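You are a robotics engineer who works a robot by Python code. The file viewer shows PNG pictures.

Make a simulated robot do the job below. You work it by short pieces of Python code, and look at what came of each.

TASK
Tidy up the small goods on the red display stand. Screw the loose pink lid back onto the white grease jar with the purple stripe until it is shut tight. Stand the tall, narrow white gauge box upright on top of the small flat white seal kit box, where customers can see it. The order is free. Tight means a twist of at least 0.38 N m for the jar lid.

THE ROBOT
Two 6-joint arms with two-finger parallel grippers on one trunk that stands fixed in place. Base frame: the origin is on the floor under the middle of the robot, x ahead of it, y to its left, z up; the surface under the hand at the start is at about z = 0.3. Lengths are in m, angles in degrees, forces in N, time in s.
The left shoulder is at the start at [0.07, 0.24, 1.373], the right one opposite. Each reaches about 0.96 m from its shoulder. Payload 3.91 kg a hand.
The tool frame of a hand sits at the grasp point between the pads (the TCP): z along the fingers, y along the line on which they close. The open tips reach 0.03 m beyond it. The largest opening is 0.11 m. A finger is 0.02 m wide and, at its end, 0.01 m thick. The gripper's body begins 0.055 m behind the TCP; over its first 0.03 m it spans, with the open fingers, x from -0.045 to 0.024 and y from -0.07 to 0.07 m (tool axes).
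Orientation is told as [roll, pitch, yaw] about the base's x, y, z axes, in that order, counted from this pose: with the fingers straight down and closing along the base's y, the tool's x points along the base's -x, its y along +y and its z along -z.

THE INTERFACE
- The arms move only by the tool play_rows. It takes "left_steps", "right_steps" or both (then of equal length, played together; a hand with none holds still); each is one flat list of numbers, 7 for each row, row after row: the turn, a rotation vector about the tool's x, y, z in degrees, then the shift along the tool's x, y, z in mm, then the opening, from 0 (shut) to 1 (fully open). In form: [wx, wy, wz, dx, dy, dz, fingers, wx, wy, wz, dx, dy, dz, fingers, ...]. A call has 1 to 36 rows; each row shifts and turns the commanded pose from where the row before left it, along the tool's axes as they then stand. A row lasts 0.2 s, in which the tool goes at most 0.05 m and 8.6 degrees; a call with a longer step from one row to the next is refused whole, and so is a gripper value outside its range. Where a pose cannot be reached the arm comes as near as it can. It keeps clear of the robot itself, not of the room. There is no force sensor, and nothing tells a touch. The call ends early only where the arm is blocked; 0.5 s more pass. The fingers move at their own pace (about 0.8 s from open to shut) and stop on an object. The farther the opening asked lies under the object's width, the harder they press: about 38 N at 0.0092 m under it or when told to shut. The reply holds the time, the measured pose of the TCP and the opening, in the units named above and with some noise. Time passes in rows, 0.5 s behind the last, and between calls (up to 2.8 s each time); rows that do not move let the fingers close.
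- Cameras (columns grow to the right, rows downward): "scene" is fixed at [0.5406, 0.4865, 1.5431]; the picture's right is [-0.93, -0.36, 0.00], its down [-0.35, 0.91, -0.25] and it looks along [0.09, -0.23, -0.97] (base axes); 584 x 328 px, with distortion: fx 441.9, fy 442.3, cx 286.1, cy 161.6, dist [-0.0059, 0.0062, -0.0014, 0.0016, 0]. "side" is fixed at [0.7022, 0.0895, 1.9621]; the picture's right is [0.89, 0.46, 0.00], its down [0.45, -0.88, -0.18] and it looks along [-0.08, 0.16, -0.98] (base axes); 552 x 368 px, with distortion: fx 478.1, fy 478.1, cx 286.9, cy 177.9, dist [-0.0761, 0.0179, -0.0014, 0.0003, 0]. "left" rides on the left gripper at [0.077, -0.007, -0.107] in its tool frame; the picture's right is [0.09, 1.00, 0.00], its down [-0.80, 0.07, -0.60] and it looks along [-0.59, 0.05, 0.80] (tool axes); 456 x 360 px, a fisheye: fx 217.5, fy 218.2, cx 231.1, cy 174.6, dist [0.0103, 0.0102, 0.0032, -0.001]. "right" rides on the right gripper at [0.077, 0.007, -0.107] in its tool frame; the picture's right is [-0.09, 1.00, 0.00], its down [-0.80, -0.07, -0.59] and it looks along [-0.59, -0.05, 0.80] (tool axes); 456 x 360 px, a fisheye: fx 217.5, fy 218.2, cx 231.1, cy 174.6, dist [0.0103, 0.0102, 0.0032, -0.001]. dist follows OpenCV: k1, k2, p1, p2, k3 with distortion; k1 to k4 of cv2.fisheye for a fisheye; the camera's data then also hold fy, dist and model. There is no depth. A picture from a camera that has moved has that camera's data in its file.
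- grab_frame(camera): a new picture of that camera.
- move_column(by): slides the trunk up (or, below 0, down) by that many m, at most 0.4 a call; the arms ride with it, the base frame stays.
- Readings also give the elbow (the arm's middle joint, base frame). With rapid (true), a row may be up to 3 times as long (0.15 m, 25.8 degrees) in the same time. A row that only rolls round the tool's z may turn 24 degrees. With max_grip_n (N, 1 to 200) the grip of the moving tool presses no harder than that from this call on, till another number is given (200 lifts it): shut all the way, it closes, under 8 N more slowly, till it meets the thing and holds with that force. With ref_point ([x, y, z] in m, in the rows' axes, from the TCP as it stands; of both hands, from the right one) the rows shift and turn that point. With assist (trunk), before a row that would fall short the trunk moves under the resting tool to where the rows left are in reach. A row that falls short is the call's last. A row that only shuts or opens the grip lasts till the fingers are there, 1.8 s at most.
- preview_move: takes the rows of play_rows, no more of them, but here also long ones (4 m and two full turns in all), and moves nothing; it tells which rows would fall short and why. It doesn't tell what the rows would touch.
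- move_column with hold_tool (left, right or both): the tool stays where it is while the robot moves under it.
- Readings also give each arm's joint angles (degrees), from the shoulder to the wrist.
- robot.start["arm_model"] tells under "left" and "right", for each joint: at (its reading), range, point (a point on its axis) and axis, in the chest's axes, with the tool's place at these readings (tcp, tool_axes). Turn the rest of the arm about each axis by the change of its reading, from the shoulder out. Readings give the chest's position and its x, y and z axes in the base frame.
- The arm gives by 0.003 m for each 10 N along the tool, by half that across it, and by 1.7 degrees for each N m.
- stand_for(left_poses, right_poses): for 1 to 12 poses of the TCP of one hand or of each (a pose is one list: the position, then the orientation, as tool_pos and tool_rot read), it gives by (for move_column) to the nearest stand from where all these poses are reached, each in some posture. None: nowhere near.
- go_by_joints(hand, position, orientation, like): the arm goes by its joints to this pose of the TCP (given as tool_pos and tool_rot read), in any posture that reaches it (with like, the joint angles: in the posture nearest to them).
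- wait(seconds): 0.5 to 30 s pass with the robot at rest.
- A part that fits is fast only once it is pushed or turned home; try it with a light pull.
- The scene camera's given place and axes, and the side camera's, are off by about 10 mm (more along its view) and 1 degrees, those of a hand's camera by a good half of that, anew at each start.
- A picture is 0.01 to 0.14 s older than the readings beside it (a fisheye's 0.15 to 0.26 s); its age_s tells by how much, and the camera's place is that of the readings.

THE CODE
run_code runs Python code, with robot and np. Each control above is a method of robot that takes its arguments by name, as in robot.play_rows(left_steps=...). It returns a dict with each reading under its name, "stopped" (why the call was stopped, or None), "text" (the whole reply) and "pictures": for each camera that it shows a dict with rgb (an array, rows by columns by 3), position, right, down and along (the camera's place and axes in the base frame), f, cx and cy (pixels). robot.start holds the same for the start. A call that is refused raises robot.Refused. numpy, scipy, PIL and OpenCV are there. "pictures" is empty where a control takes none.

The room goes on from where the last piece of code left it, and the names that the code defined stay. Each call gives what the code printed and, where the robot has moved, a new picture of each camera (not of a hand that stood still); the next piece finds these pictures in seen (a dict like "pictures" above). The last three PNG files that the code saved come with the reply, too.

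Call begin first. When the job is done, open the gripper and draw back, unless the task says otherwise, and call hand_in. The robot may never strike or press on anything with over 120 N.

Request:
begin()

```text
The code runs in /workdir/runs/start0.
time_s: 0.0
left_tool_pos: [0.3882, 0.4846, 0.9654]
left_tool_rot: [-0.1, 0.1, 0.0]
left_opening: 0.1098
left_joint angles: [-12.9, 59.9, 0.0, 114.2, 57.5, -89.8, 20.8]
left_elbow: [0.0451, 0.5928, 1.1669]
right_tool_pos: [0.6004, -0.2395, 0.9566]
right_tool_rot: [-0.1, -0.1, 0.0]
right_opening: 0.1099
right_joint angles: [25.4, 0.0, 0.0, 90.3, 0.1, -115.3, 0.0]
right_elbow: [0.2654, -0.2373, 1.0094]
trunk travel left (down, up): [-0.868, 0.072]
chest position: [0.0033, 0.0028, 1.3724]
chest axes: [[1.0, 0.0, -0.0023], [0.0, 1.0, -0.0013], [0.0023, 0.0013, 1.0]]
at 0 s; pictures: scene, right, left, side
```

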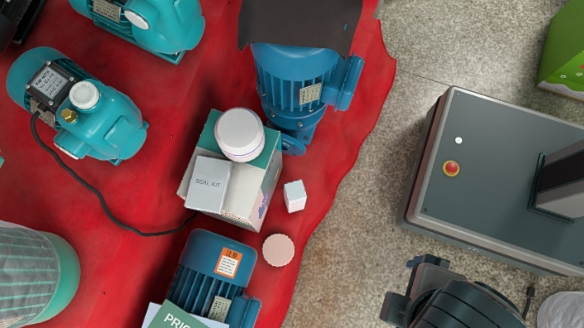

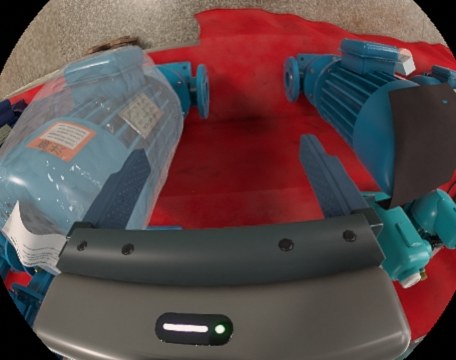

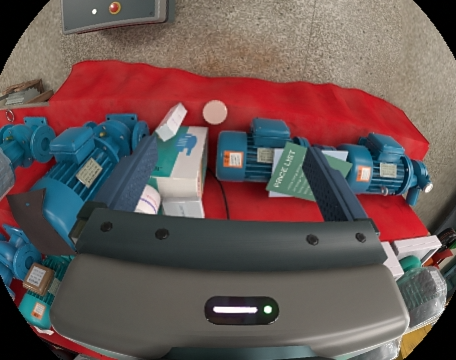

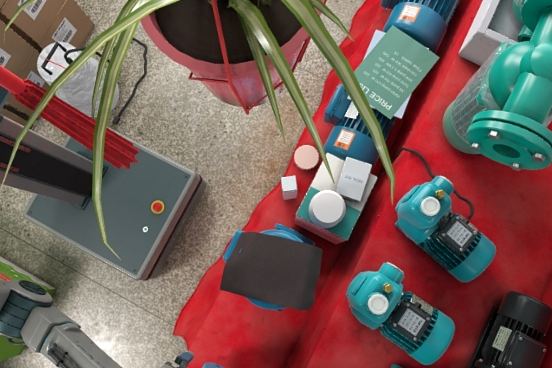

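```python
import cv2, json
from PIL import Image
S=robot.start
print(S.keys())
for k,v in S['pictures'].items():
    print(k,{a:b for a,b in v.items() if a!='rgb'})
print(S['arm_model'])
def zoom(p,box,s,name):
    im=Image.fromarray(p['rgb']).crop(box); im=im.resize((im.width*s,im.height*s),Image.BICUBIC); im.save(name)
zoom(S['pictures']['scene'],(160,90,330,280),5,'a.png')
zoom(S['pictures']['side'],(260,120,400,260),6,'b.png')
zoom(S['pictures']['left'],(110,80,270,230),6,'c.png')
```

```text
dict_keys(['stopped', 'text', 'time_s', 'left_tool_pos', 'left_tool_rot', 'left_opening', 'left_joint angles', 'left_elbow', 'right_tool_pos', 'right_tool_rot', 'right_opening', 'right_joint angles', 'right_elbow', 'trunk travel left (down, up)', 'chest position', 'chest axes', 'pictures', 'arm_model'])
scene {'position': array([0.5406, 0.4865, 1.5431]), 'right': array([-0.9342, -0.3569,  0.    ]), 'down': array([-0.346 ,  0.9057, -0.2451]), 'along': array([ 0.0875, -0.229 , -0.9695]), 'f': 441.9, 'cx': 286.1, 'cy': 161.6, 'fy': 442.3, 'dist': array([-0.0059,  0.0062, -0.0014,  0.0016,  0.    ]), 'model': 'radial', 'age_s': 0.086}
right {'position': array([ 0.5221, -0.2314,  1.0633]), 'right': array([ 0.0873,  0.9962, -0.0017]), 'down': array([ 0.7991, -0.069 ,  0.5973]), 'along': array([ 0.5949, -0.0535, -0.8021]), 'f': 217.5, 'cx': 231.1, 'cy': 174.6, 'fy': 218.2, 'dist': array([ 0.0103,  0.0102,  0.0032, -0.001 ]), 'model': 'fisheye', 'age_s': 0.194}
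left {'position': array([0.3098, 0.4779, 1.0712]), 'right': array([-8.730e-02,  9.962e-01,  1.000e-04]), 'down': array([0.8017, 0.0702, 0.5936]), 'along': array([ 0.5913,  0.0519, -0.8047]), 'f': 217.5, 'cx': 231.1, 'cy': 174.6, 'fy': 218.2, 'dist': array([ 0.0103,  0.0102,  0.0032, -0.001 ]), 'model': 'fisheye', 'age_s': 0.178}
side {'position': array([0.7022, 0.0895, 1.9621]), 'right': array([0.8899, 0.4562, 0.    ]), 'down': array([ 0.4489, -0.8756, -0.1785]), 'along': array([-0.0814,  0.1588, -0.9839]), 'f': 478.1, 'cx': 286.9, 'cy': 177.9, 'fy': 478.1, 'dist': array([-0.0761,  0.0179, -0.0014,  0.0003,  0.    ]), 'model': 'radial', 'age_s': 0.083}
{'left': {'at': [-12.9, 59.91, 0.0, 114.21, 57.46, -89.76, 20.78], 'range': [[-66.0, 170.0], [-23.0, 147.0], [0.0, 0.0], [2.0, 144.0], [-164.0, 164.0], [-115.0, 115.0], [-172.0, 172.0]], 'point': [[0.0668, 0.164, 0.0011], [0.0668, 0.2382, 0.0012], [0.0532, 0.3447, -0.0589], [0.0409, 0.5932, -0.2033], [0.1546, 0.5681, -0.2142], [0.3835, 0.4812, -0.2145], [0.3836, 0.4813, -0.2695]], 'axis': [[0.0, -1.0, -0.0013], [0.9753, 0.0003, -0.221], [0.0, 0.0, 0.0], [-0.1912, -0.5003, -0.8445], [-0.9349, 0.3549, 0.0014], [-0.3549, -0.9349, -0.0027], [-0.0035, -0.0016, 1.0]], 'slides': [False, False, False, False, False, False, False], 'tcp': [0.3841, 0.4815, -0.4045], 'tool_axes': [[-1.0, 0.0001, -0.0035], [0.0001, 1.0, 0.0016], [0.0035, 0.0016, -1.0]]}, 'right': {'at': [25.37, 0.05, 0.0, 90.26, 0.06, -115.3, 0.01], 'range': [[-66.0, 170.0], [-23.0, 147.0], [0.0, 0.0], [2.0, 144.0], [-164.0, 164.0], [-115.0, 115.0], [-172.0, 172.0]], 'point': [[0.0668, -0.1676, 0.0006], [0.0668, -0.2418, 0.0005], [0.1198, -0.2418, -0.1105], [0.2614, -0.2417, -0.3609], [0.3738, -0.2417, -0.3289], [0.5943, -0.2419, -0.2225], [0.5948, -0.2418, -0.2775]],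 'axis': [[0.0, -1.0, -0.0013], [-0.9026, 0.0006, -0.4305], [0.0, 0.0, 0.0], [-0.0004, -1.0, -0.0006], [0.9007, -0.0006, 0.4345], [0.0001, -1.0, -0.0015], [0.008, 0.0015, -1.0]], 'slides': [False, False, False, False, False, False, False], 'tcp': [0.5958, -0.2416, -0.4125], 'tool_axes': [[-1.0, 0.0001, -0.008], [0.0, 1.0, 0.0015], [0.008, 0.0015, -1.0]]}}
at 0 s; pictures: a.png, b.png, c.png
```

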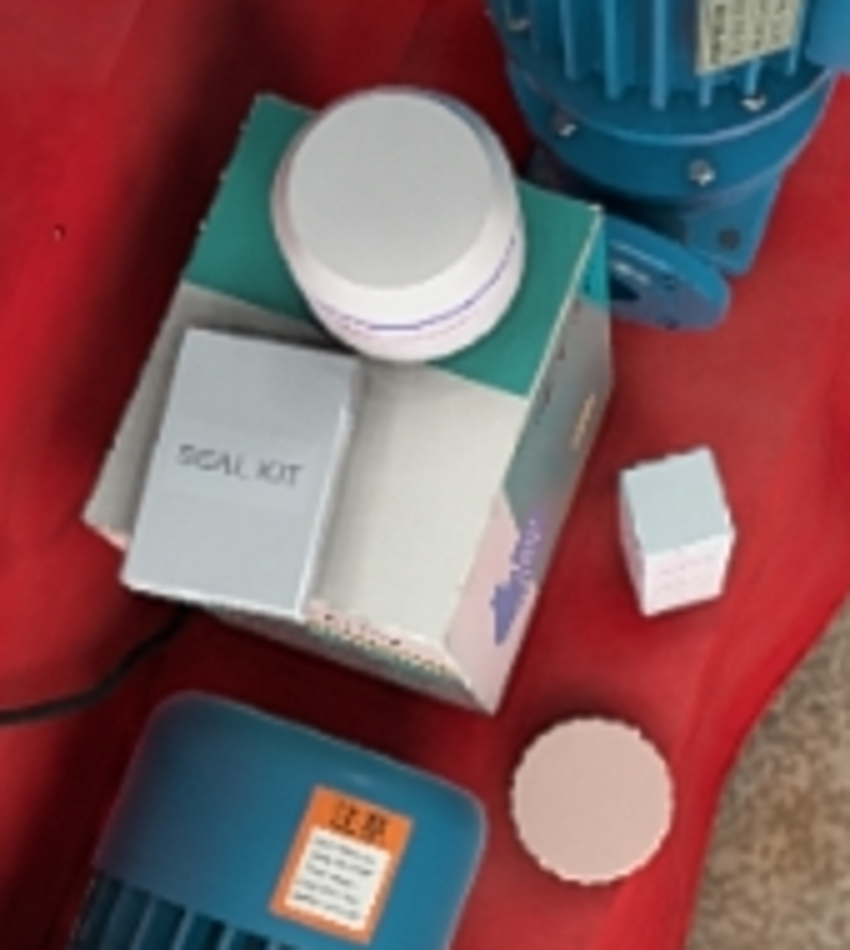

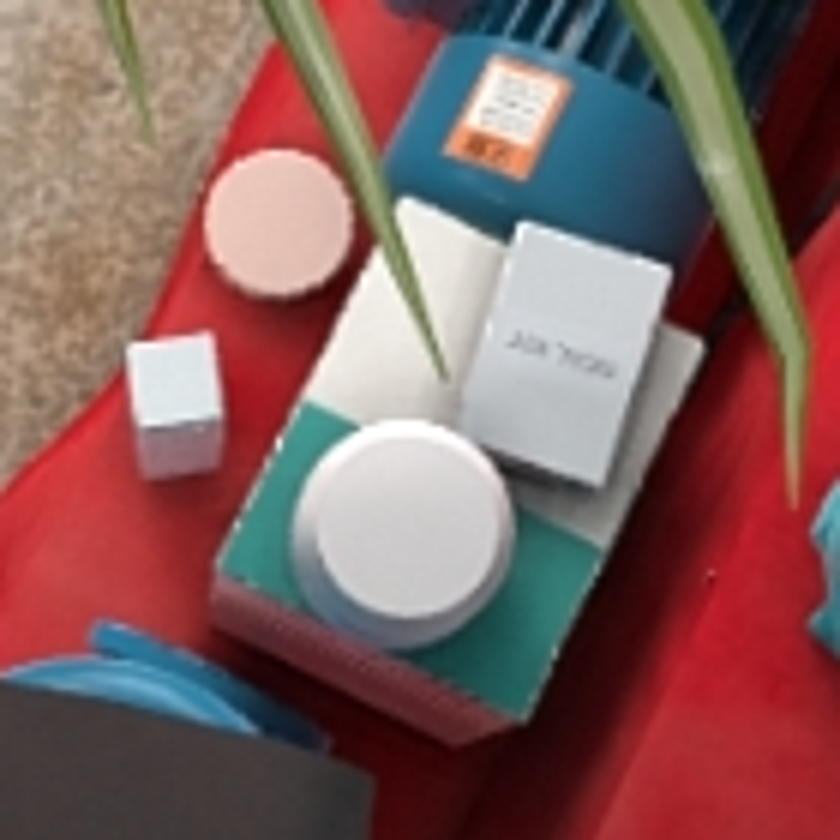

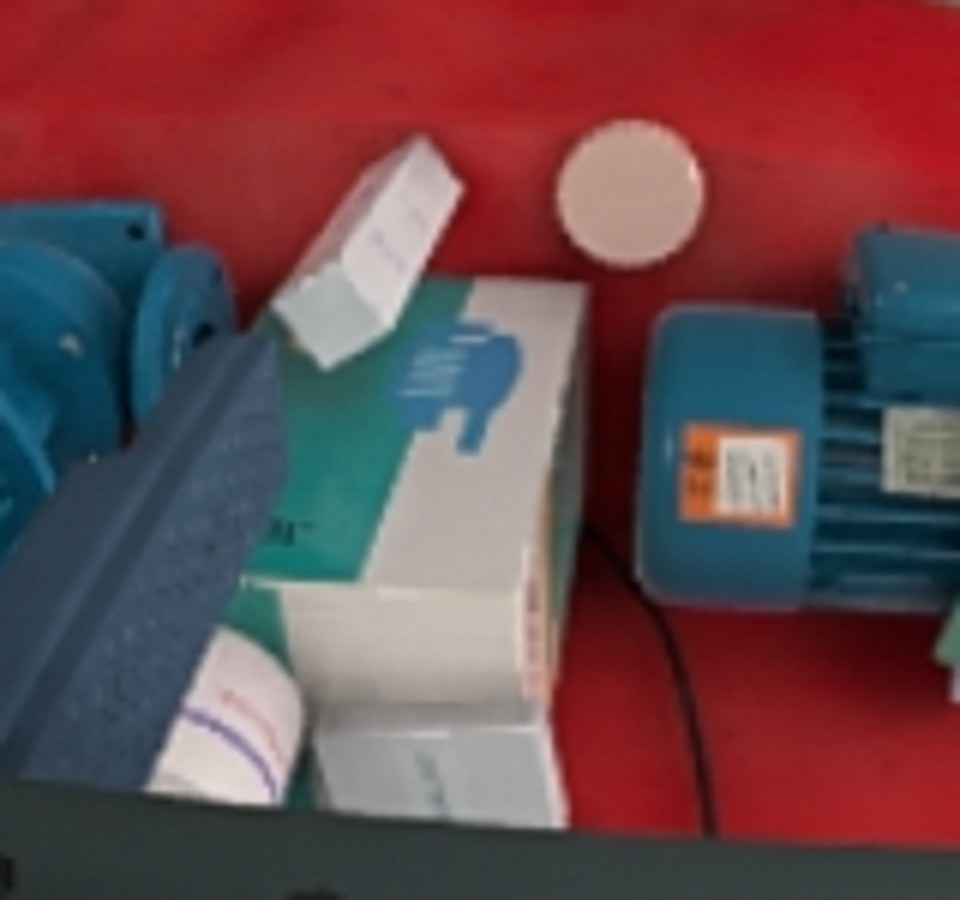

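```python
from scipy.spatial.transform import Rotation as Rot
from scipy.optimize import least_squares
def Kof(p): return np.array([[p['f'],0,p['cx']],[0,p.get('fy',p['f']),p['cy']],[0,0,1.]])
def Rc(p): return np.array([p['right'],p['down'],p['along']]).T
def ray(p,u,v):
    pt=np.array([[[u,v]]],float)
    if p['model']=='fisheye': n=cv2.fisheye.undistortPoints(pt,Kof(p),np.array(p['dist']))
    else: n=cv2.undistortPoints(pt,Kof(p),np.array(p['dist']))
    d=Rc(p)@np.array([n[0,0,0],n[0,0,1],1.]); return np.array(p['position']),d/np.linalg.norm(d)
def proj(p,X):
    X=np.atleast_2d(X).astype(float); c=(X-np.array(p['position']))@Rc(p)
    if p['model']=='fisheye':
        r=np.hypot(c[:,0],c[:,1]); th=np.arctan2(r,c[:,2]); k=p['dist']
        td=th*(1+k[0]*th**2+k[1]*th**4+k[2]*th**6+k[3]*th**8)
        return np.stack([p['f']*td*c[:,0]/r+p['cx'],p['fy']*td*c[:,1]/r+p['cy']],1)
    o,_=cv2.projectPoints(c.reshape(-1,1,3),np.zeros(3),np.zeros(3),Kof(p),np.array(p['dist'])); return o.reshape(-1,2)
def tri(obs):
    A=np.zeros((3,3));b=np.zeros(3);rs=[ray(*o) for o in obs]
    for o,d in rs:
        M=np.eye(3)-np.outer(d,d);A+=M;b+=M@o
    X=np.linalg.solve(A,b)
    return X,[float(np.linalg.norm(np.cross(X-o,d))) for o,d in rs]
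def atz(p,u,v,z):
    o,d=ray(p,u,v); return o+d*(z-o[2])/d[2]
P=S['pictures']
sc=lambda x,y:(P['scene'],160+(x+.5)/5-.5,90+(y+.5)/5-.5)
sd=lambda x,y:(P['side'],260+(x+.5)/6-.5,120+(y+.5)/6-.5)
lf=lambda x,y:(P['left'],110+(x+.5)/6-.5,80+(y+.5)/6-.5)
np.set_printoptions(precision=4,suppress=True)
print('lid',tri([sc(592,799),sd(279,222),lf(631,193)]))
print('gauge top',tri([sc(677,503),sd(175,380),lf(335,313)]))
print('jar top',tri([sc(388,190),sd(408,527)]))
print('seal',tri([sc(240,467),sd(563,355)]))
print('carton top corner near-left',tri([sc(440,665),sd(405,198),lf(545,590)]))
print('carton top corner',tri([sc(600,208),sd(217,567)]))
print('carton top corner',tri([sc(262,95),sd(525,720)]))
print('carton top corner',tri([sc(83,520),sd(705,340)]))
print('carton bottom',tri([sc(493,712),lf(588,285)]))
print('gauge bottom',tri([sc(645,614),lf(465,185)]))
print('gauge bottom',tri([sc(720,597),lf(420,135)]))
for a,b in [((188,330),(603,485)),((355,355),(465,450)),((305,612),(520,222)),((122,578),(670,265))]:
    print('seal c',tri([sc(*a),sd(*b)]))
```

```text
lid (array([0.586 , 0.4432, 0.331 ]), [0.007679058308017478, 0.009797721105822188, 0.00403296931690555])
gauge top (array([0.5903, 0.3072, 0.5069]), [0.0074739716085923166, 0.006831061220680615, 0.00370745227079539])
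jar top (array([0.7279, 0.2662, 0.7318]), [0.0018482437358431417, 0.0018482437358430127])
seal (array([0.7563, 0.3791, 0.6627]), [0.0036151348618420026, 0.0036151348618417662])
carton top corner near-left (array([0.6566, 0.424 , 0.6218]), [0.00644408714876145, 0.0038420231857690637, 0.00403852828934853])
carton top corner (array([0.6594, 0.2208, 0.6551]), [0.00245154351341916, 0.00245154351341917])
carton top corner (array([0.816 , 0.2228, 0.6458]), [0.0029196463759551096, 0.002919646375955282])
carton top corner (array([0.8137, 0.4205, 0.6411]), [0.003832338685214132, 0.0038323386852141396])
carton bottom (array([0.6523, 0.4145, 0.3126]), [0.0038209359273412057, 0.0038209359273412963])
gauge bottom (array([0.5943, 0.3325, 0.2978]), [0.004424157603658319, 0.004424157603658274])
gauge bottom (array([0.5578, 0.3086, 0.3117]), [0.002742234278624607, 0.0027422342786245467])
seal c (array([0.7994, 0.3335, 0.6613]), [0.0032555616916232987, 0.0032555616916229617])
seal c (array([0.7337, 0.3188, 0.658 ]), [0.005704931711798676, 0.005704931711798824])
seal c (array([0.7097, 0.425 , 0.6655]), [0.00536654442487471, 0.005366544424874627])
seal c (array([0.7817, 0.4384, 0.6671]), [0.00399843300537387, 0.0039984330053738654])
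at 0 s; pictures: none, as the robot has not moved
```

```python
R0=np.diag([-1.,1,-1])
def rpy2R(r): return Rot.from_euler('xyz',r,degrees=True).as_matrix()@R0
def R2rpy(R): return Rot.from_matrix(R@R0.T).as_euler('xyz',degrees=True)
last=dict(S)
grip={'left':1.0,'right':1.0}
def upd(r):
    global last
    last={**last,**r}; return r
def pose(h): return np.array(last[h+'_tool_pos']),rpy2R(last[h+'_tool_rot'])
def mkrows(p0,Ra,p1,Rb,g,step=0.03,ang=6.,n=None):
    rv=Rot.from_matrix(Ra.T@Rb).as_rotvec(degrees=True)
    if n is None: n=max(1,int(np.ceil(np.linalg.norm(p1-p0)/step)),int(np.ceil(np.linalg.norm(rv)/ang)))
    rows=[];R=Ra.copy();dR=Rot.from_rotvec(rv/n,degrees=True).as_matrix()
    for i in range(n):
        d=R.T@((p1-p0)/n)*1000
        rows.append([*(rv/n),*d,g]); R=R@dR
    return rows
def flat(rows): return [float(x) for r in rows for x in r]
def show(h=None):
    for k in ([h] if h else ['left','right']):
        print(k,last[k+'_tool_pos'],last[k+'_tool_rot'],'open',last[k+'_opening'],'j',last[k+'_joint angles'],'elb',last[k+'_elbow'])
def play(h,rows,**kw):
    for i in range(0,len(rows),36):
        r=upd(robot.play_rows(**{h+'_steps':flat(rows[i:i+36])},**kw))
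        if r['stopped']: print('STOPPED',r['stopped']); return r
    grip[h]=rows[-1][6]
    return r
def toR(o): 
    o=np.array(o,float); return o if o.shape==(3,3) else rpy2R(o)
def goto(h,p,o=None,g=None,step=0.03,ang=6.,**kw):
    p0,Ra=pose(h); Rb=Ra if o is None else toR(o)
    return play(h,mkrows(p0,Ra,np.array(p,float),Rb,grip[h] if g is None else g,step,ang),**kw)
def prev(h,wps):
    p0,Ra=pose(h);rows=[]
    for p,o in wps:
        rows+=mkrows(p0,Ra,np.array(p,float),toR(o),grip[h],0.1,20);p0,Ra=np.array(p,float),toR(o)
    r=robot.preview_move(**{h+'_steps':flat(rows)});print(r['text']);return r
s1=lambda u,v:(P['scene'],u,v); s2=lambda u,v:(P['side'],u,v); s3=lambda u,v:(P['right'],u,v); s4=lambda u,v:(P['left'],u,v)
print('sheet',tri([s1(238,48),s2(312,310)]),tri([s1(348,57),s2(220,290)]))
print('sheet2',tri([s1(249,43),s2(314,300)]))
print('brass',tri([s1(85,94),s2(430,206)]))
print('label',tri([s1(228,263),s2(344,138),s4(233,159)]))
print('estop',tri([s1(451,168),s2(157,207),s4(115,7)]))
zoom(P['scene'],(0,0,584,328),2,'a.png');zoom(P['side'],(0,0,552,368),2,'b.png');zoom(P['right'],(0,0,456,360),2,'c.png')
```

```text
sheet (array([0.8382, 0.0116, 0.5365]), [0.012561453475025169, 0.01256145347502514]) (array([ 0.5727, -0.063 ,  0.5346]), [0.011231309852224695, 0.01123130985222459])
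sheet2 (array([0.8093, 0.0354, 0.6171]), [0.0038450489846661774, 0.003845048984666211])
brass (array([0.9276, 0.3477, 0.9082]), [0.0010203422556304333, 0.0010203422556302238])
label (array([0.6783, 0.5179, 0.4899]), [0.005535929688656719, 0.008249596058524137, 0.002902103725456402])
estop (array([0.1995, 0.0514, 0.2888]), [0.013578694086927523, 0.0057357881277634555, 0.008887449438955322])
at 0 s; pictures: a.png, b.png, c.png
```

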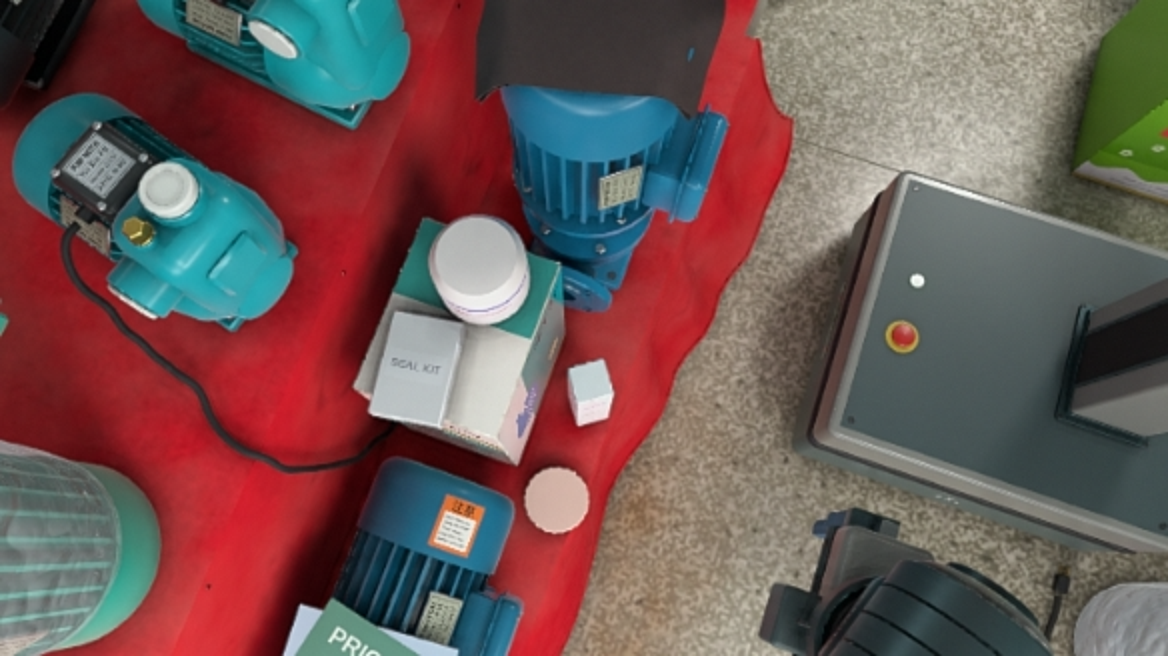

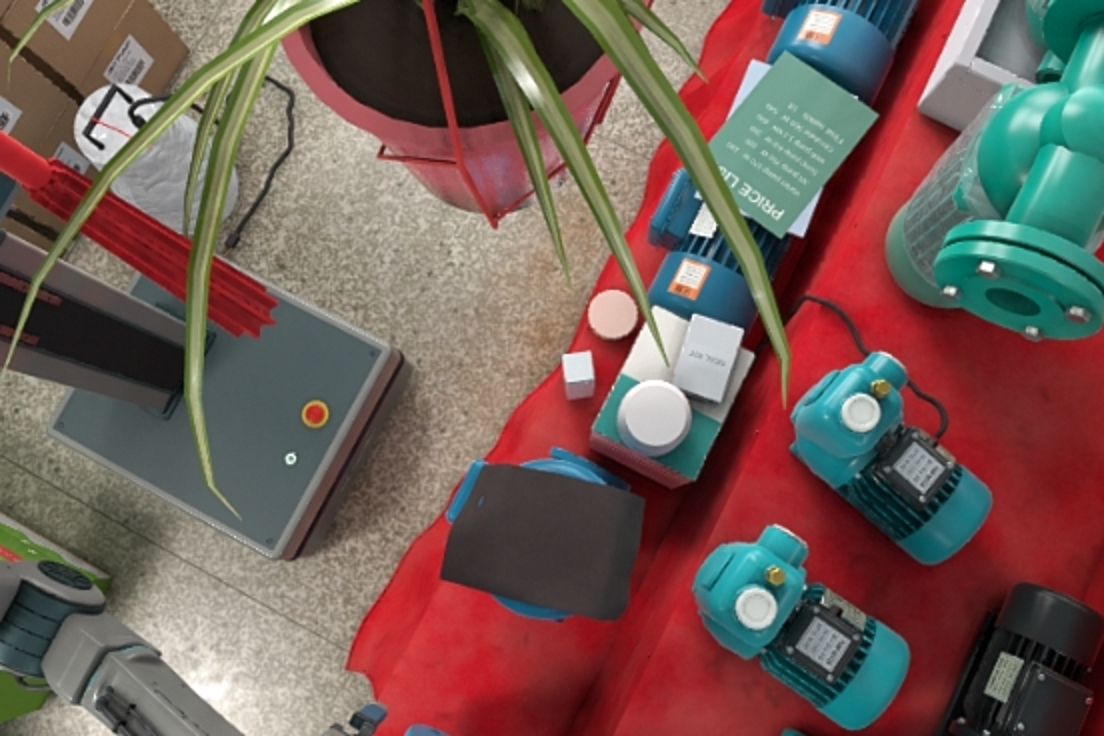

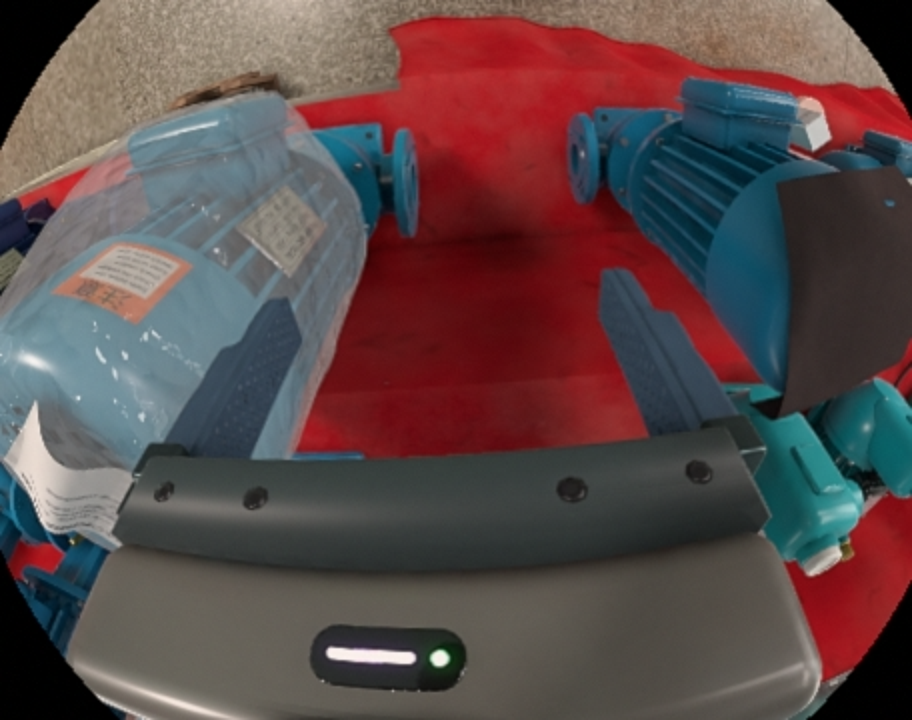

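```python
print('dot',tri([s1(345,27),s2(240.5,250),s3(444.5,101.5)]))
print('gauge',tri([s1(295,190),s2(289,183),s3(409,66)]))
views=[]
def snap(c,keep=True):
    r=robot.grab_frame(camera=c); upd(r); p=r['pictures'][c]; p=dict(p); p['cam']=c
    if c in('left','right'): p['tp'],p['tR']=pose(c)
    if keep: views.append(p)
    return p
prev('left',[([0.50,0.36,0.95],[0,-20,0])])
goto('left',[0.50,0.36,0.95],[0,-20,0]);show('left')
robot.wait(seconds=0.5)
v=snap('left'); zoom(v,(0,0,456,360),2,'a.png')
```

```text
dot (array([0.5897, 0.0638, 0.8466]), [0.006902457661770848, 0.006035412493342593, 0.006579289336131244])
gauge (array([0.5885, 0.3053, 0.4989]), [0.007468467632510275, 0.010677684237912892, 0.007738033548517701])
every row is in reach
left [0.4979, 0.3595, 0.9504] [0.4, -19.7, -0.2] open 0.1098 j [1.3, 25.1, 0.0, 115.0, 23.5, -94.1, 10.2] elb [0.099, 0.4162, 1.0007]
at 3 s; pictures: scene, left, side, a.png
```

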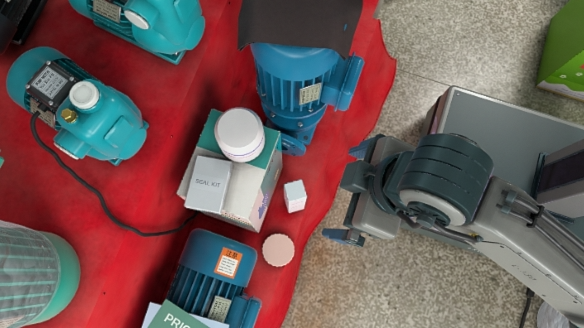

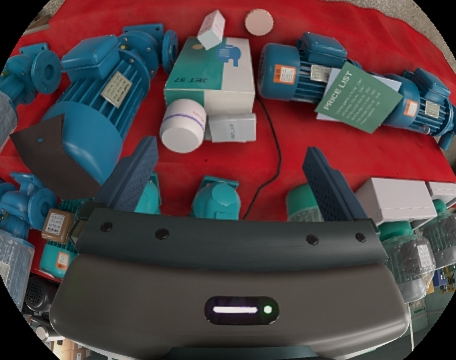

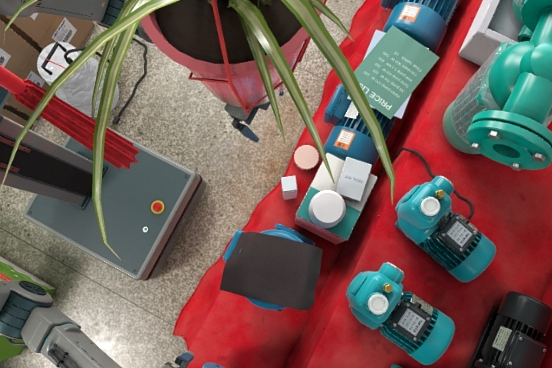

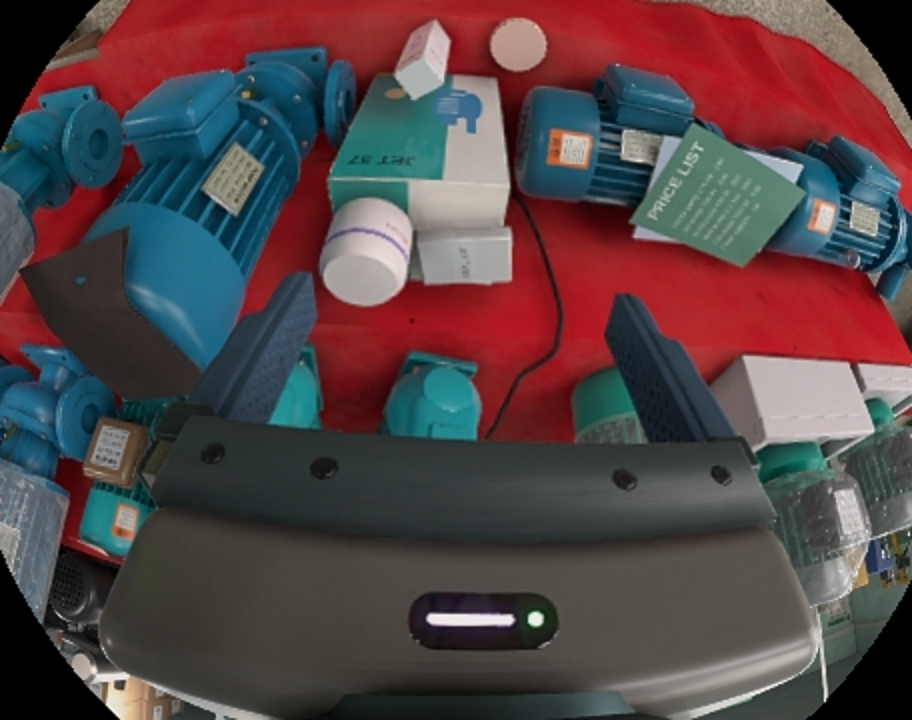

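```python
def look(h,p,o,**kw):
    r=goto(h,p,o,**kw)
    upd(robot.wait(seconds=0.5)); v=snap(h); show(h); return v
W=[([0.62,0.33,0.86],[0,-15,0]),([0.68,0.33,0.86],[0,10,0]),([0.66,0.40,0.86],[0,0,-50]),([0.62,0.30,0.90],[0,0,35])]
prev('left',W)
vs=[look('left',p,o) for p,o in W]
def sheet(vs,name,s=1.5,nc=2):
    ims=[cv2.resize(v['rgb'],None,fx=s,fy=s,interpolation=cv2.INTER_CUBIC) for v in vs]
    while len(ims)%nc: ims.append(np.zeros_like(ims[0]))
    Image.fromarray(np.vstack([np.hstack(ims[i:i+nc]) for i in range(0,len(ims),nc)])).save(name)
sheet(vs,'a.png')
```

```text
every row is in reach
left [0.6221, 0.3302, 0.8615] [-0.4, -15.4, -0.1] open 0.1098 j [17.8, 11.1, 0.0, 83.4, 11.5, -85.7, -1.3] elb [0.2112, 0.3183, 0.9956]
left [0.6804, 0.3279, 0.8601] [0.0, 10.1, 0.2] open 0.1098 j [41.0, 7.5, 0.0, 47.3, 4.7, -98.3, -4.8] elb [0.3514, 0.2931, 1.0795]
left [0.6599, 0.401, 0.8603] [0.1, -0.2, -50.0] open 0.1098 j [32.4, 15.3, 0.0, 60.4, 13.0, -93.2, -57.5] elb [0.299, 0.3466, 1.0516]
left [0.6199, 0.3006, 0.8988] [0.3, 0.0, 35.2] open 0.1098 j [25.7, 6.9, 0.0, 79.6, 6.2, -105.4, 33.8] elb [0.2644, 0.2901, 1.0129]
at 14 s; pictures: scene, left, side, a.png
```

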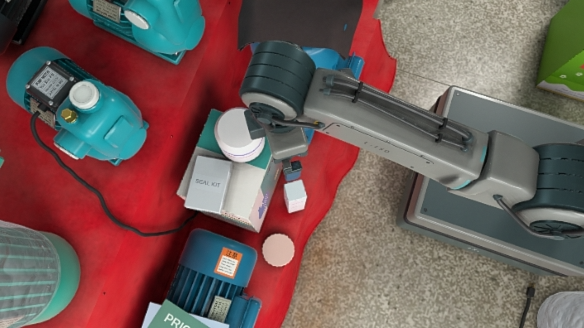

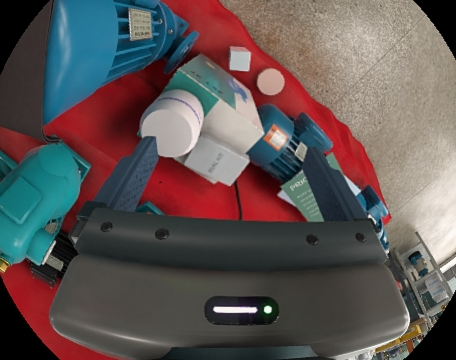

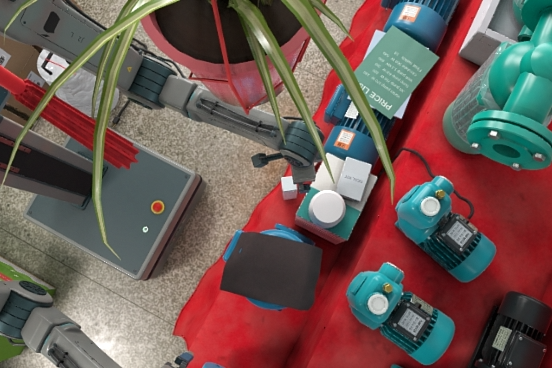

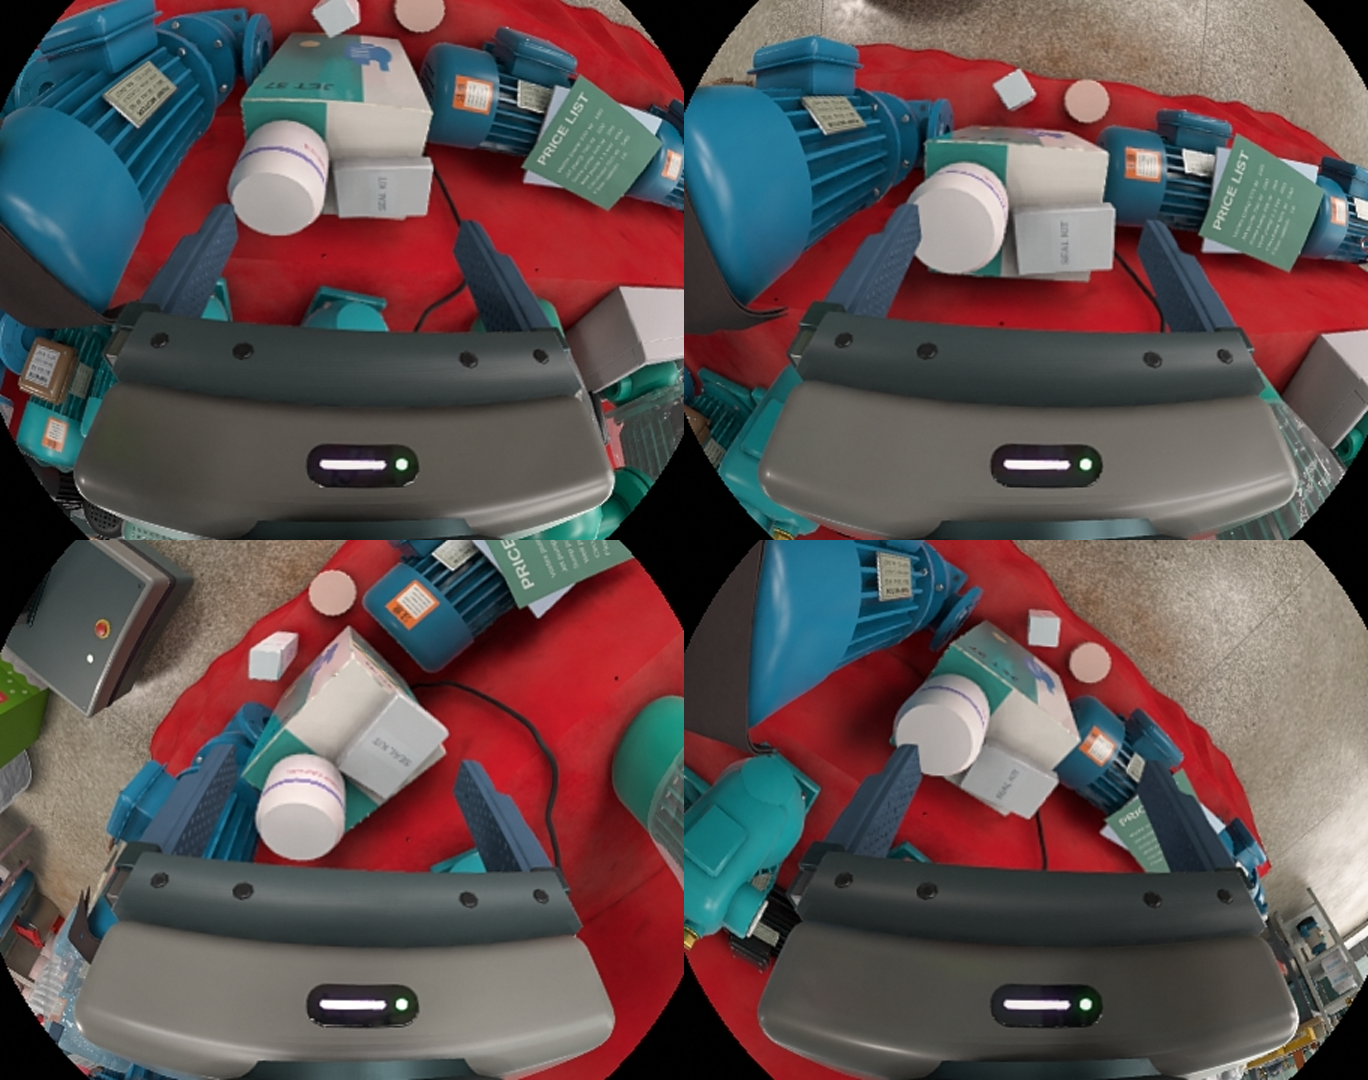

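```python
p0=dict(S['pictures']['left']);p0['cam']='left';p0['tp']=np.array(S['left_tool_pos']);p0['tR']=rpy2R(S['left_tool_rot'])
views.insert(0,p0)
for c in('scene','side'):
    q=dict(P[c]);q['cam']=c;views.append(q)
for v in views:
    if v['cam']=='left': print(v['tR'].T@(v['position']-v['tp']),(v['tR'].T@Rc(v)).T.ravel())
sift=cv2.SIFT_create(contrastThreshold=0.015)
def handmask(cam):
    m=np.full((360,456),255,np.uint8)
    poly=np.array([(145,130),(163,132),(162,165),(142,208),(230,214),(320,214),(298,175),(298,142),(318,142),(345,172),(372,212),(385,225),(392,262),(416,300),(416,360),(42,360),(42,300),(68,245),(74,200),(92,195),(118,155)])
    if cam=='right': poly=np.array([(456-x,y) for x,y in poly])+np.array([-2,0])
    cv2.fillPoly(m,[poly.astype(np.int32)],0)
    m=cv2.erode(m,np.ones((9,9),np.uint8))
    yy,xx=np.mgrid[:360,:456]; m[np.hypot(xx-231,yy-175)>235]=0
    return m
def feats(v):
    if 'kp' in v: return
    g=cv2.cvtColor(v['rgb'],cv2.COLOR_RGB2GRAY);g=cv2.resize(g,None,fx=2,fy=2,interpolation=cv2.INTER_CUBIC)
    m=cv2.resize(handmask(v['cam']),None,fx=2,fy=2,interpolation=cv2.INTER_NEAREST) if v['cam'] in('left','right') else None
    s=cv2.SIFT_create(contrastThreshold=0.02,enable_precise_upscale=True)
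    k,d=s.detectAndCompute(g,m); v['kp']=(np.array([a.pt for a in k])+.5)/2-.5; d=np.sqrt(d/d.sum(1,keepdims=True)); v['ds']=d.astype(np.float32)
    pt=v['kp'].reshape(-1,1,2)
    n=(cv2.fisheye.undistortPoints if v['model']=='fisheye' else cv2.undistortPoints)(pt,Kof(v),np.array(v['dist'])).reshape(-1,2)
    n=np.c_[n,np.ones(len(n))]; v['n']=n/np.linalg.norm(n,axis=1,keepdims=True)
def match(a,b):
    feats(a);feats(b)
    ms=cv2.BFMatcher().knnMatch(a['ds'],b['ds'],k=2)
    ij=np.array([(m.queryIdx,m.trainIdx) for m,n in ms if m.distance<0.75*n.distance]).reshape(-1,2)
    return ij
def epi(oa,Ra,na,ob,Rb,nb):
    da=na@Ra.T;db=nb@Rb.T;t=ob-oa;t=t/np.linalg.norm(t)
    e=np.einsum('ij,ij->i',np.cross(da,db),np.tile(t,(len(da),1)))
    return e/np.sqrt((np.cross(da,t)**2).sum(1)+(np.cross(db,t)**2).sum(1))
pairs={}
def allpairs():
    for i,a in enumerate(views):
        for j,b in enumerate(views):
            if j<=i or (i,j) in pairs: continue
            if np.linalg.norm(a['position']-b['position'])<0.03: continue
            ij=match(a,b)
            if len(ij)==0: continue
            e=epi(a['position'],Rc(a),a['n'][ij[:,0]],b['position'],Rc(b),b['n'][ij[:,1]])
            pairs[i,j]=ij[np.abs(e)<0.035]
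allpairs()
print({k:len(v) for k,v in pairs.items()})
```

```text
[ 0.0786 -0.0069 -0.1057] [ 0.0873  0.9962 -0.0017 -0.8007  0.0692 -0.5951 -0.5927  0.0533  0.8036]
[ 0.0797 -0.0084 -0.1071] [ 0.0883  0.9961  0.0018 -0.7992  0.072  -0.5968 -0.5945  0.0513  0.8024]
[ 0.0778 -0.0084 -0.1066] [ 0.0894  0.996  -0.0004 -0.8017  0.0717 -0.5936 -0.5911  0.0534  0.8048]
[ 0.0778 -0.0078 -0.1063] [ 0.0908  0.9959 -0.0019 -0.7998  0.0718 -0.596  -0.5933  0.0557  0.803 ]
[ 0.0785 -0.0083 -0.1063] [ 0.0881  0.9962  0.0006 -0.8012  0.0712 -0.5941 -0.5919  0.0519  0.8044]
[ 0.0788 -0.0066 -0.1061] [ 0.0875  0.9962 -0.0003 -0.8014  0.0702 -0.5938 -0.5915  0.0521  0.8046]
{(0, 1): 188, (0, 2): 66, (0, 3): 563, (0, 4): 305, (0, 5): 517, (0, 6): 456, (0, 7): 509, (1, 2): 199, (1, 3): 105, (1, 4): 29, (1, 5): 38, (1, 6): 23, (1, 7): 46, (2, 3): 161, (2, 4): 62, (2, 5): 49, (2, 6): 41, (2, 7): 48, (3, 4): 319, (3, 5): 478, (3, 6): 461, (3, 7): 492, (4, 5): 160, (4, 6): 510, (4, 7): 385, (5, 6): 290, (5, 7): 341, (6, 7): 1120}
at 14 s; pictures: none, as the robot has not moved
```

```python
cams=['left','right','scene','side']
mount={c:np.zeros(6) for c in cams}
def applyd(o,R,d): return o+R@d[:3],R@Rot.from_rotvec(d[3:]).as_matrix()
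def orth(R):
    u,_,vt=np.linalg.svd(R);return u@vt
def bundle(cap=150):
    allpairs()
    N=len(views); rng=np.random.default_rng(0)
    base=[(np.array(v['position']),orth(Rc(v))) for v in views]
    prs={k:v for k,v in pairs.items() if len(v)>=8}
    prs={k:(v if len(v)<=cap else v[rng.choice(len(v),cap,replace=False)]) for k,v in prs.items()}
    def poses(x):
        out=[]
        for i,v in enumerate(views):
            ci=cams.index(v['cam']);d=x[6*ci:6*ci+6].copy()
            if ci<2: d+=x[24+6*i:30+6*i]
            out.append(applyd(*base[i],d))
        return out
    sig=np.r_[np.tile([.004]*3+[.008]*3,2),np.tile([.012]*3+[.017]*3,2),np.tile([.0007]*3+[.002]*3,N)]
    def f(x,prs,rob=True):
        ps=poses(x);r=[]
        for (i,j),ij in prs.items():
            e=epi(*ps[i],views[i]['n'][ij[:,0]],*ps[j],views[j]['n'][ij[:,1]])/sg
            r.append(np.sign(e)*np.sqrt(np.log1p(e*e)) if rob else e)
        return np.concatenate(r+[x/sig])
    x=np.zeros(24+6*N)
    for ci,c in enumerate(cams): x[6*ci:6*ci+6]=mount[c]
    for sg in (0.006,0.0015):
        res=least_squares(f,x,args=(prs,),x_scale=sig,max_nfev=15);x=res.x
    e=f(x,prs,False)[:-len(x)]*sg
    print('median err px',np.median(np.abs(e))*218,len(e))
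    cov=np.linalg.inv(res.jac.T@res.jac);sdv=np.sqrt(np.diag(cov))
    for ci,c in enumerate(cams):
        mount[c]=x[6*ci:6*ci+6];print(c,'mm',mount[c][:3]*1000,'deg',np.degrees(mount[c][3:]),'sd',sdv[6*ci:6*ci+3]*1000,np.degrees(sdv[6*ci+3:6*ci+6]))
    for i,v in enumerate(views): v['fit']=poses(x)[i]
def cor(v):
    o,R=v['fit'] if 'fit' in v else applyd(np.array(v['position']),orth(Rc(v)),mount[v['cam']])
    q=dict(v);q['position']=o;q['right'],q['down'],q['along']=R.T;return q
import time;t=time.time();bundle();print(time.time()-t)
```

```text
median err px 0.06793139905665516 3207
left mm [-0.1203 -1.8975 -1.2671] deg [ 0.0831 -0.1272  0.5855] sd [0.8912 1.1995 1.6028] [0.0976 0.1089 0.1313]
right mm [ 0. -0.  0.] deg [-0. -0.  0.] sd [4. 4. 4.] [0.4584 0.4584 0.4584]
scene mm [ 0.5274 -1.2687  8.0249] deg [-0.3328  0.0883  1.3604] sd [1.6023 1.5302 2.9104] [0.0993 0.1029 0.1408]
side mm [ 1.5637 -5.9013 -1.951 ] deg [-0.5174 -0.4132  0.0259] sd [2.7648 2.486  4.267 ] [0.1015 0.1137 0.1366]
13.233590126037598
at 14 s; pictures: none, as the robot has not moved
```

```python
def virt(v,X,half,n=400,up=(0,0,1)):
    q=cor(v);o=q['position'];a=np.array(X,float)-o;D=np.linalg.norm(a);a/=D
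    r=np.cross(a,up);r/=np.linalg.norm(r);d=np.cross(a,r);f=n/2/(half/D)
    w=dict(position=o,right=r,down=d,along=a,f=f,fy=f,cx=(n-1)/2,cy=(n-1)/2,dist=np.zeros(5),model='radial')
    yy,xx=np.mgrid[:n,:n];pts=o+a+((xx.ravel()-w['cx'])/f)[:,None]*r+((yy.ravel()-w['cy'])/f)[:,None]*d
    uv=proj(q,pts).astype(np.float32).reshape(n,n,2)
    w['rgb']=cv2.remap(v['rgb'],uv[...,0],uv[...,1],cv2.INTER_CUBIC);return w
def circ(c,r,n=72,R=np.eye(3)):
    t=np.linspace(0,2*np.pi,n,endpoint=False);return np.array(c)+np.c_[r*np.cos(t),r*np.sin(t),0*t]@R.T
def dots(w,pts,col=(0,255,0),r=1):
    w['rgb']=np.ascontiguousarray(w['rgb'])
    for u,v in proj(w,pts): cv2.circle(w['rgb'],(int(round(u*8)),int(round(v*8))),r*8,col,-1,cv2.LINE_AA,3)
ws=[virt(views[i],[0.728,0.266,0.68],0.09,450,up=(1,0,1)) for i in (1,2,3,4,5,6)]
sheet(ws,'a.png',1,3)
```

```text
at 14 s; pictures: a.png
```

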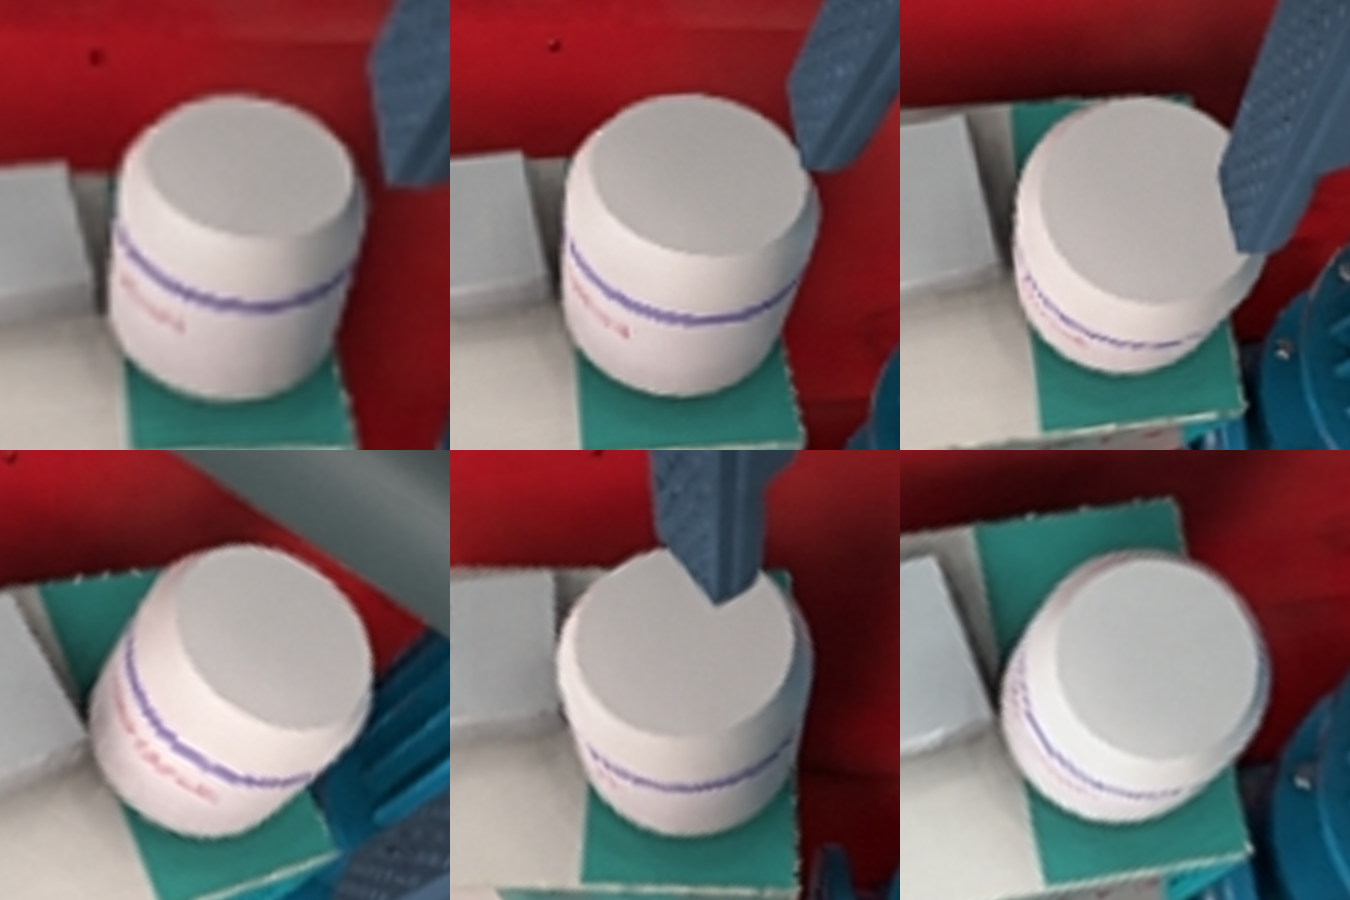

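```python
from scipy.ndimage import map_coordinates
def fitcirc(obs,x0,fixz=None):
    # obs: list of (cam, pixel list); horizontal circle x0=(x,y,z,r)
    def f(x):
        z=x[2] if fixz is None else fixz; r=[]
        for w,pts in obs:
            for u,v in pts:
                X=atz(w,u,v,z); r.append(np.hypot(X[0]-x[0],X[1]-x[1])-x[3])
        return np.array(r)*1000
    res=least_squares(f,x0,loss='soft_l1',f_scale=0.5);return res.x,np.sqrt(np.mean(res.fun**2))
top=[(ws[0],[(235,95),(147,160),(255,237),(355,180),(180,215),(320,225),(320,120)]),
     (ws[1],[(690-450,94),(590-450,170),(705-450,254),(808-450,185),(630-450,232),(780-450,232)]),
     (ws[2],[(1145-900,98),(1042-900,195),(1160-900,303),(1075-900,272)]),
     (ws[3],[(245,545-450),(177,620-450),(300,730-450),(372,660-450),(220,700-450)]),
     (ws[4],[(574-450,640-450),(690-450,735-450),(795-450,645-450),(610-450,710-450)]),
     (ws[5],[(1057-900,655-450),(1160-900,758-450),(1255-900,660-450),(1155-900,558-450)])]
print('top',fitcirc(top,[.728,.266,.73,.04]))
st=[(ws[0],[(125,243),(180,288),(260,308),(320,294),(348,272)]),(ws[1],[(575-450,255),(630-450,305),(700-450,321),(760-450,308),(795-450,285)]),
    (ws[2],[(1050-900,305),(1100-900,337),(1150-900,345)]),(ws[3],[(128,665-450),(160,730-450),(220,770-450),(280,781-450)]),(ws[4],[(600-450,760-450),(680-450,788-450),(750-450,772-450)])]
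print('stripe',fitcirc(st,[.728,.266,.68,.05]))
bt=[(ws[0],[(130,355),(170,385),(230,399),(290,383),(325,350)]),(ws[1],[(590-450,355),(630-450,385),(680-450,396),(730-450,385),(770-450,350)]),
    (ws[2],[(1060-900,350),(1125-900,373),(1180-900,360)]),(ws[3],[(100,765-450),(150,818-450),(210,837-450),(255,825-450)]),(ws[4],[(620-450,808-450),(690-450,834-450),(760-450,808-450)])]
print('bottom',fitcirc(bt,[.728,.266,.63,.05]))
def sf(l=None,r=None):
    kw={}
    if l: kw['left_poses']=[[*map(float,p),*map(float,R2rpy(toR(o)))] for p,o in l]
    if r: kw['right_poses']=[[*map(float,p),*map(float,R2rpy(toR(o)))] for p,o in r]
    print(robot.stand_for(**kw)['text'])
sf(l=[([.586,.443,.32],[0,0,0])])
sf(l=[([.728,.266,.73],[0,0,0])])
sf(l=[([.586,.443,.32],[0,0,0]),([.728,.266,.80],[0,0,0])])
for yaw in(0,20,35):
  for pit in (-90,-75):
    print(yaw,pit);sf(r=[([.728,.266,.675],[0,pit,yaw])])
```

```text
top (array([0.7248, 0.2611, 0.7166, 0.0398]), np.float64(0.6532023164370303))
stripe (array([0.7262, 0.2608, 0.6883, 0.0494]), np.float64(0.35024516046979065))
bottom (array([0.724 , 0.2616, 0.6331, 0.0473]), np.float64(0.7081295366372313))
by: -0.6
by: -0.3
by: None
0 -90
code9:35: UserWarning: Gimbal lock detected. Setting third angle to zero since it is not possible to uniquely determine all angles.
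  print(yaw,pit);sf(r=[([.728,.266,.675],[0,pit,yaw])])
by: None
0 -75
by: None
20 -90
by: None
20 -75
by: None
35 -90
by: None
35 -75
by: None
at 14 s; pictures: scene, side
```

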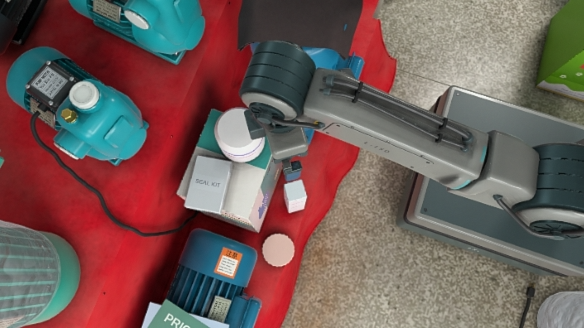

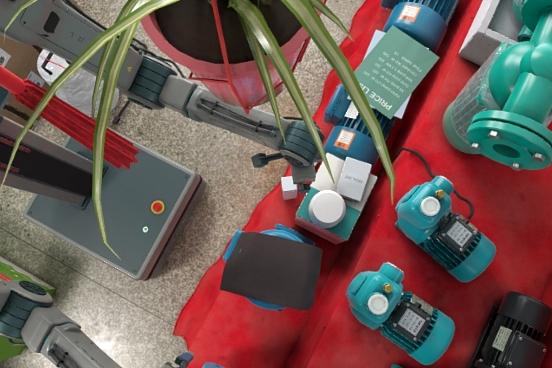

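```python
def ortho(v,c,half,z,n=450,grid=0.05):
    q=cor(v);yy,xx=np.mgrid[:n,:n];s=2*half/n
    X=c[0]-(yy-(n-1)/2)*s;Y=c[1]-(xx-(n-1)/2)*s
    uv=proj(q,np.c_[X.ravel(),Y.ravel(),np.full(n*n,z)]).astype(np.float32).reshape(n,n,2)
    im=np.ascontiguousarray(cv2.remap(v['rgb'],uv[...,0],uv[...,1],cv2.INTER_CUBIC))
    if grid:
        for x in np.arange(np.ceil((c[0]-half)/grid)*grid,c[0]+half,grid):
            r=int(round((c[0]-x)/s+(n-1)/2));im[max(r,0):r+1,::3]=(255,255,0);cv2.putText(im,'%.2f'%x,(0,r-2),0,0.35,(255,255,0))
        for y in np.arange(np.ceil((c[1]-half)/grid)*grid,c[1]+half,grid):
            r=int(round((c[1]-y)/s+(n-1)/2));im[::3,max(r,0):r+1]=(255,255,0);cv2.putText(im,'%.2f'%y,(r+2,10),0,0.35,(255,255,0))
    return dict(rgb=im)
sheet([ortho(views[i],(0.72,0.17),0.25,0.845) for i in(6,7,1,2,3,5)],'a.png',1,3)
sheet([ortho(views[i],(0.75,0.37),0.09,0.655,grid=0.02) for i in(6,7,2,3,4,5)],'b.png',1,3)
sheet([ortho(views[i],(0.61,0.40),0.16,0.49) for i in(6,7,0,3,4,5)],'c.png',1,3)
```

```text
at 14 s; pictures: a.png, b.png, c.png
```

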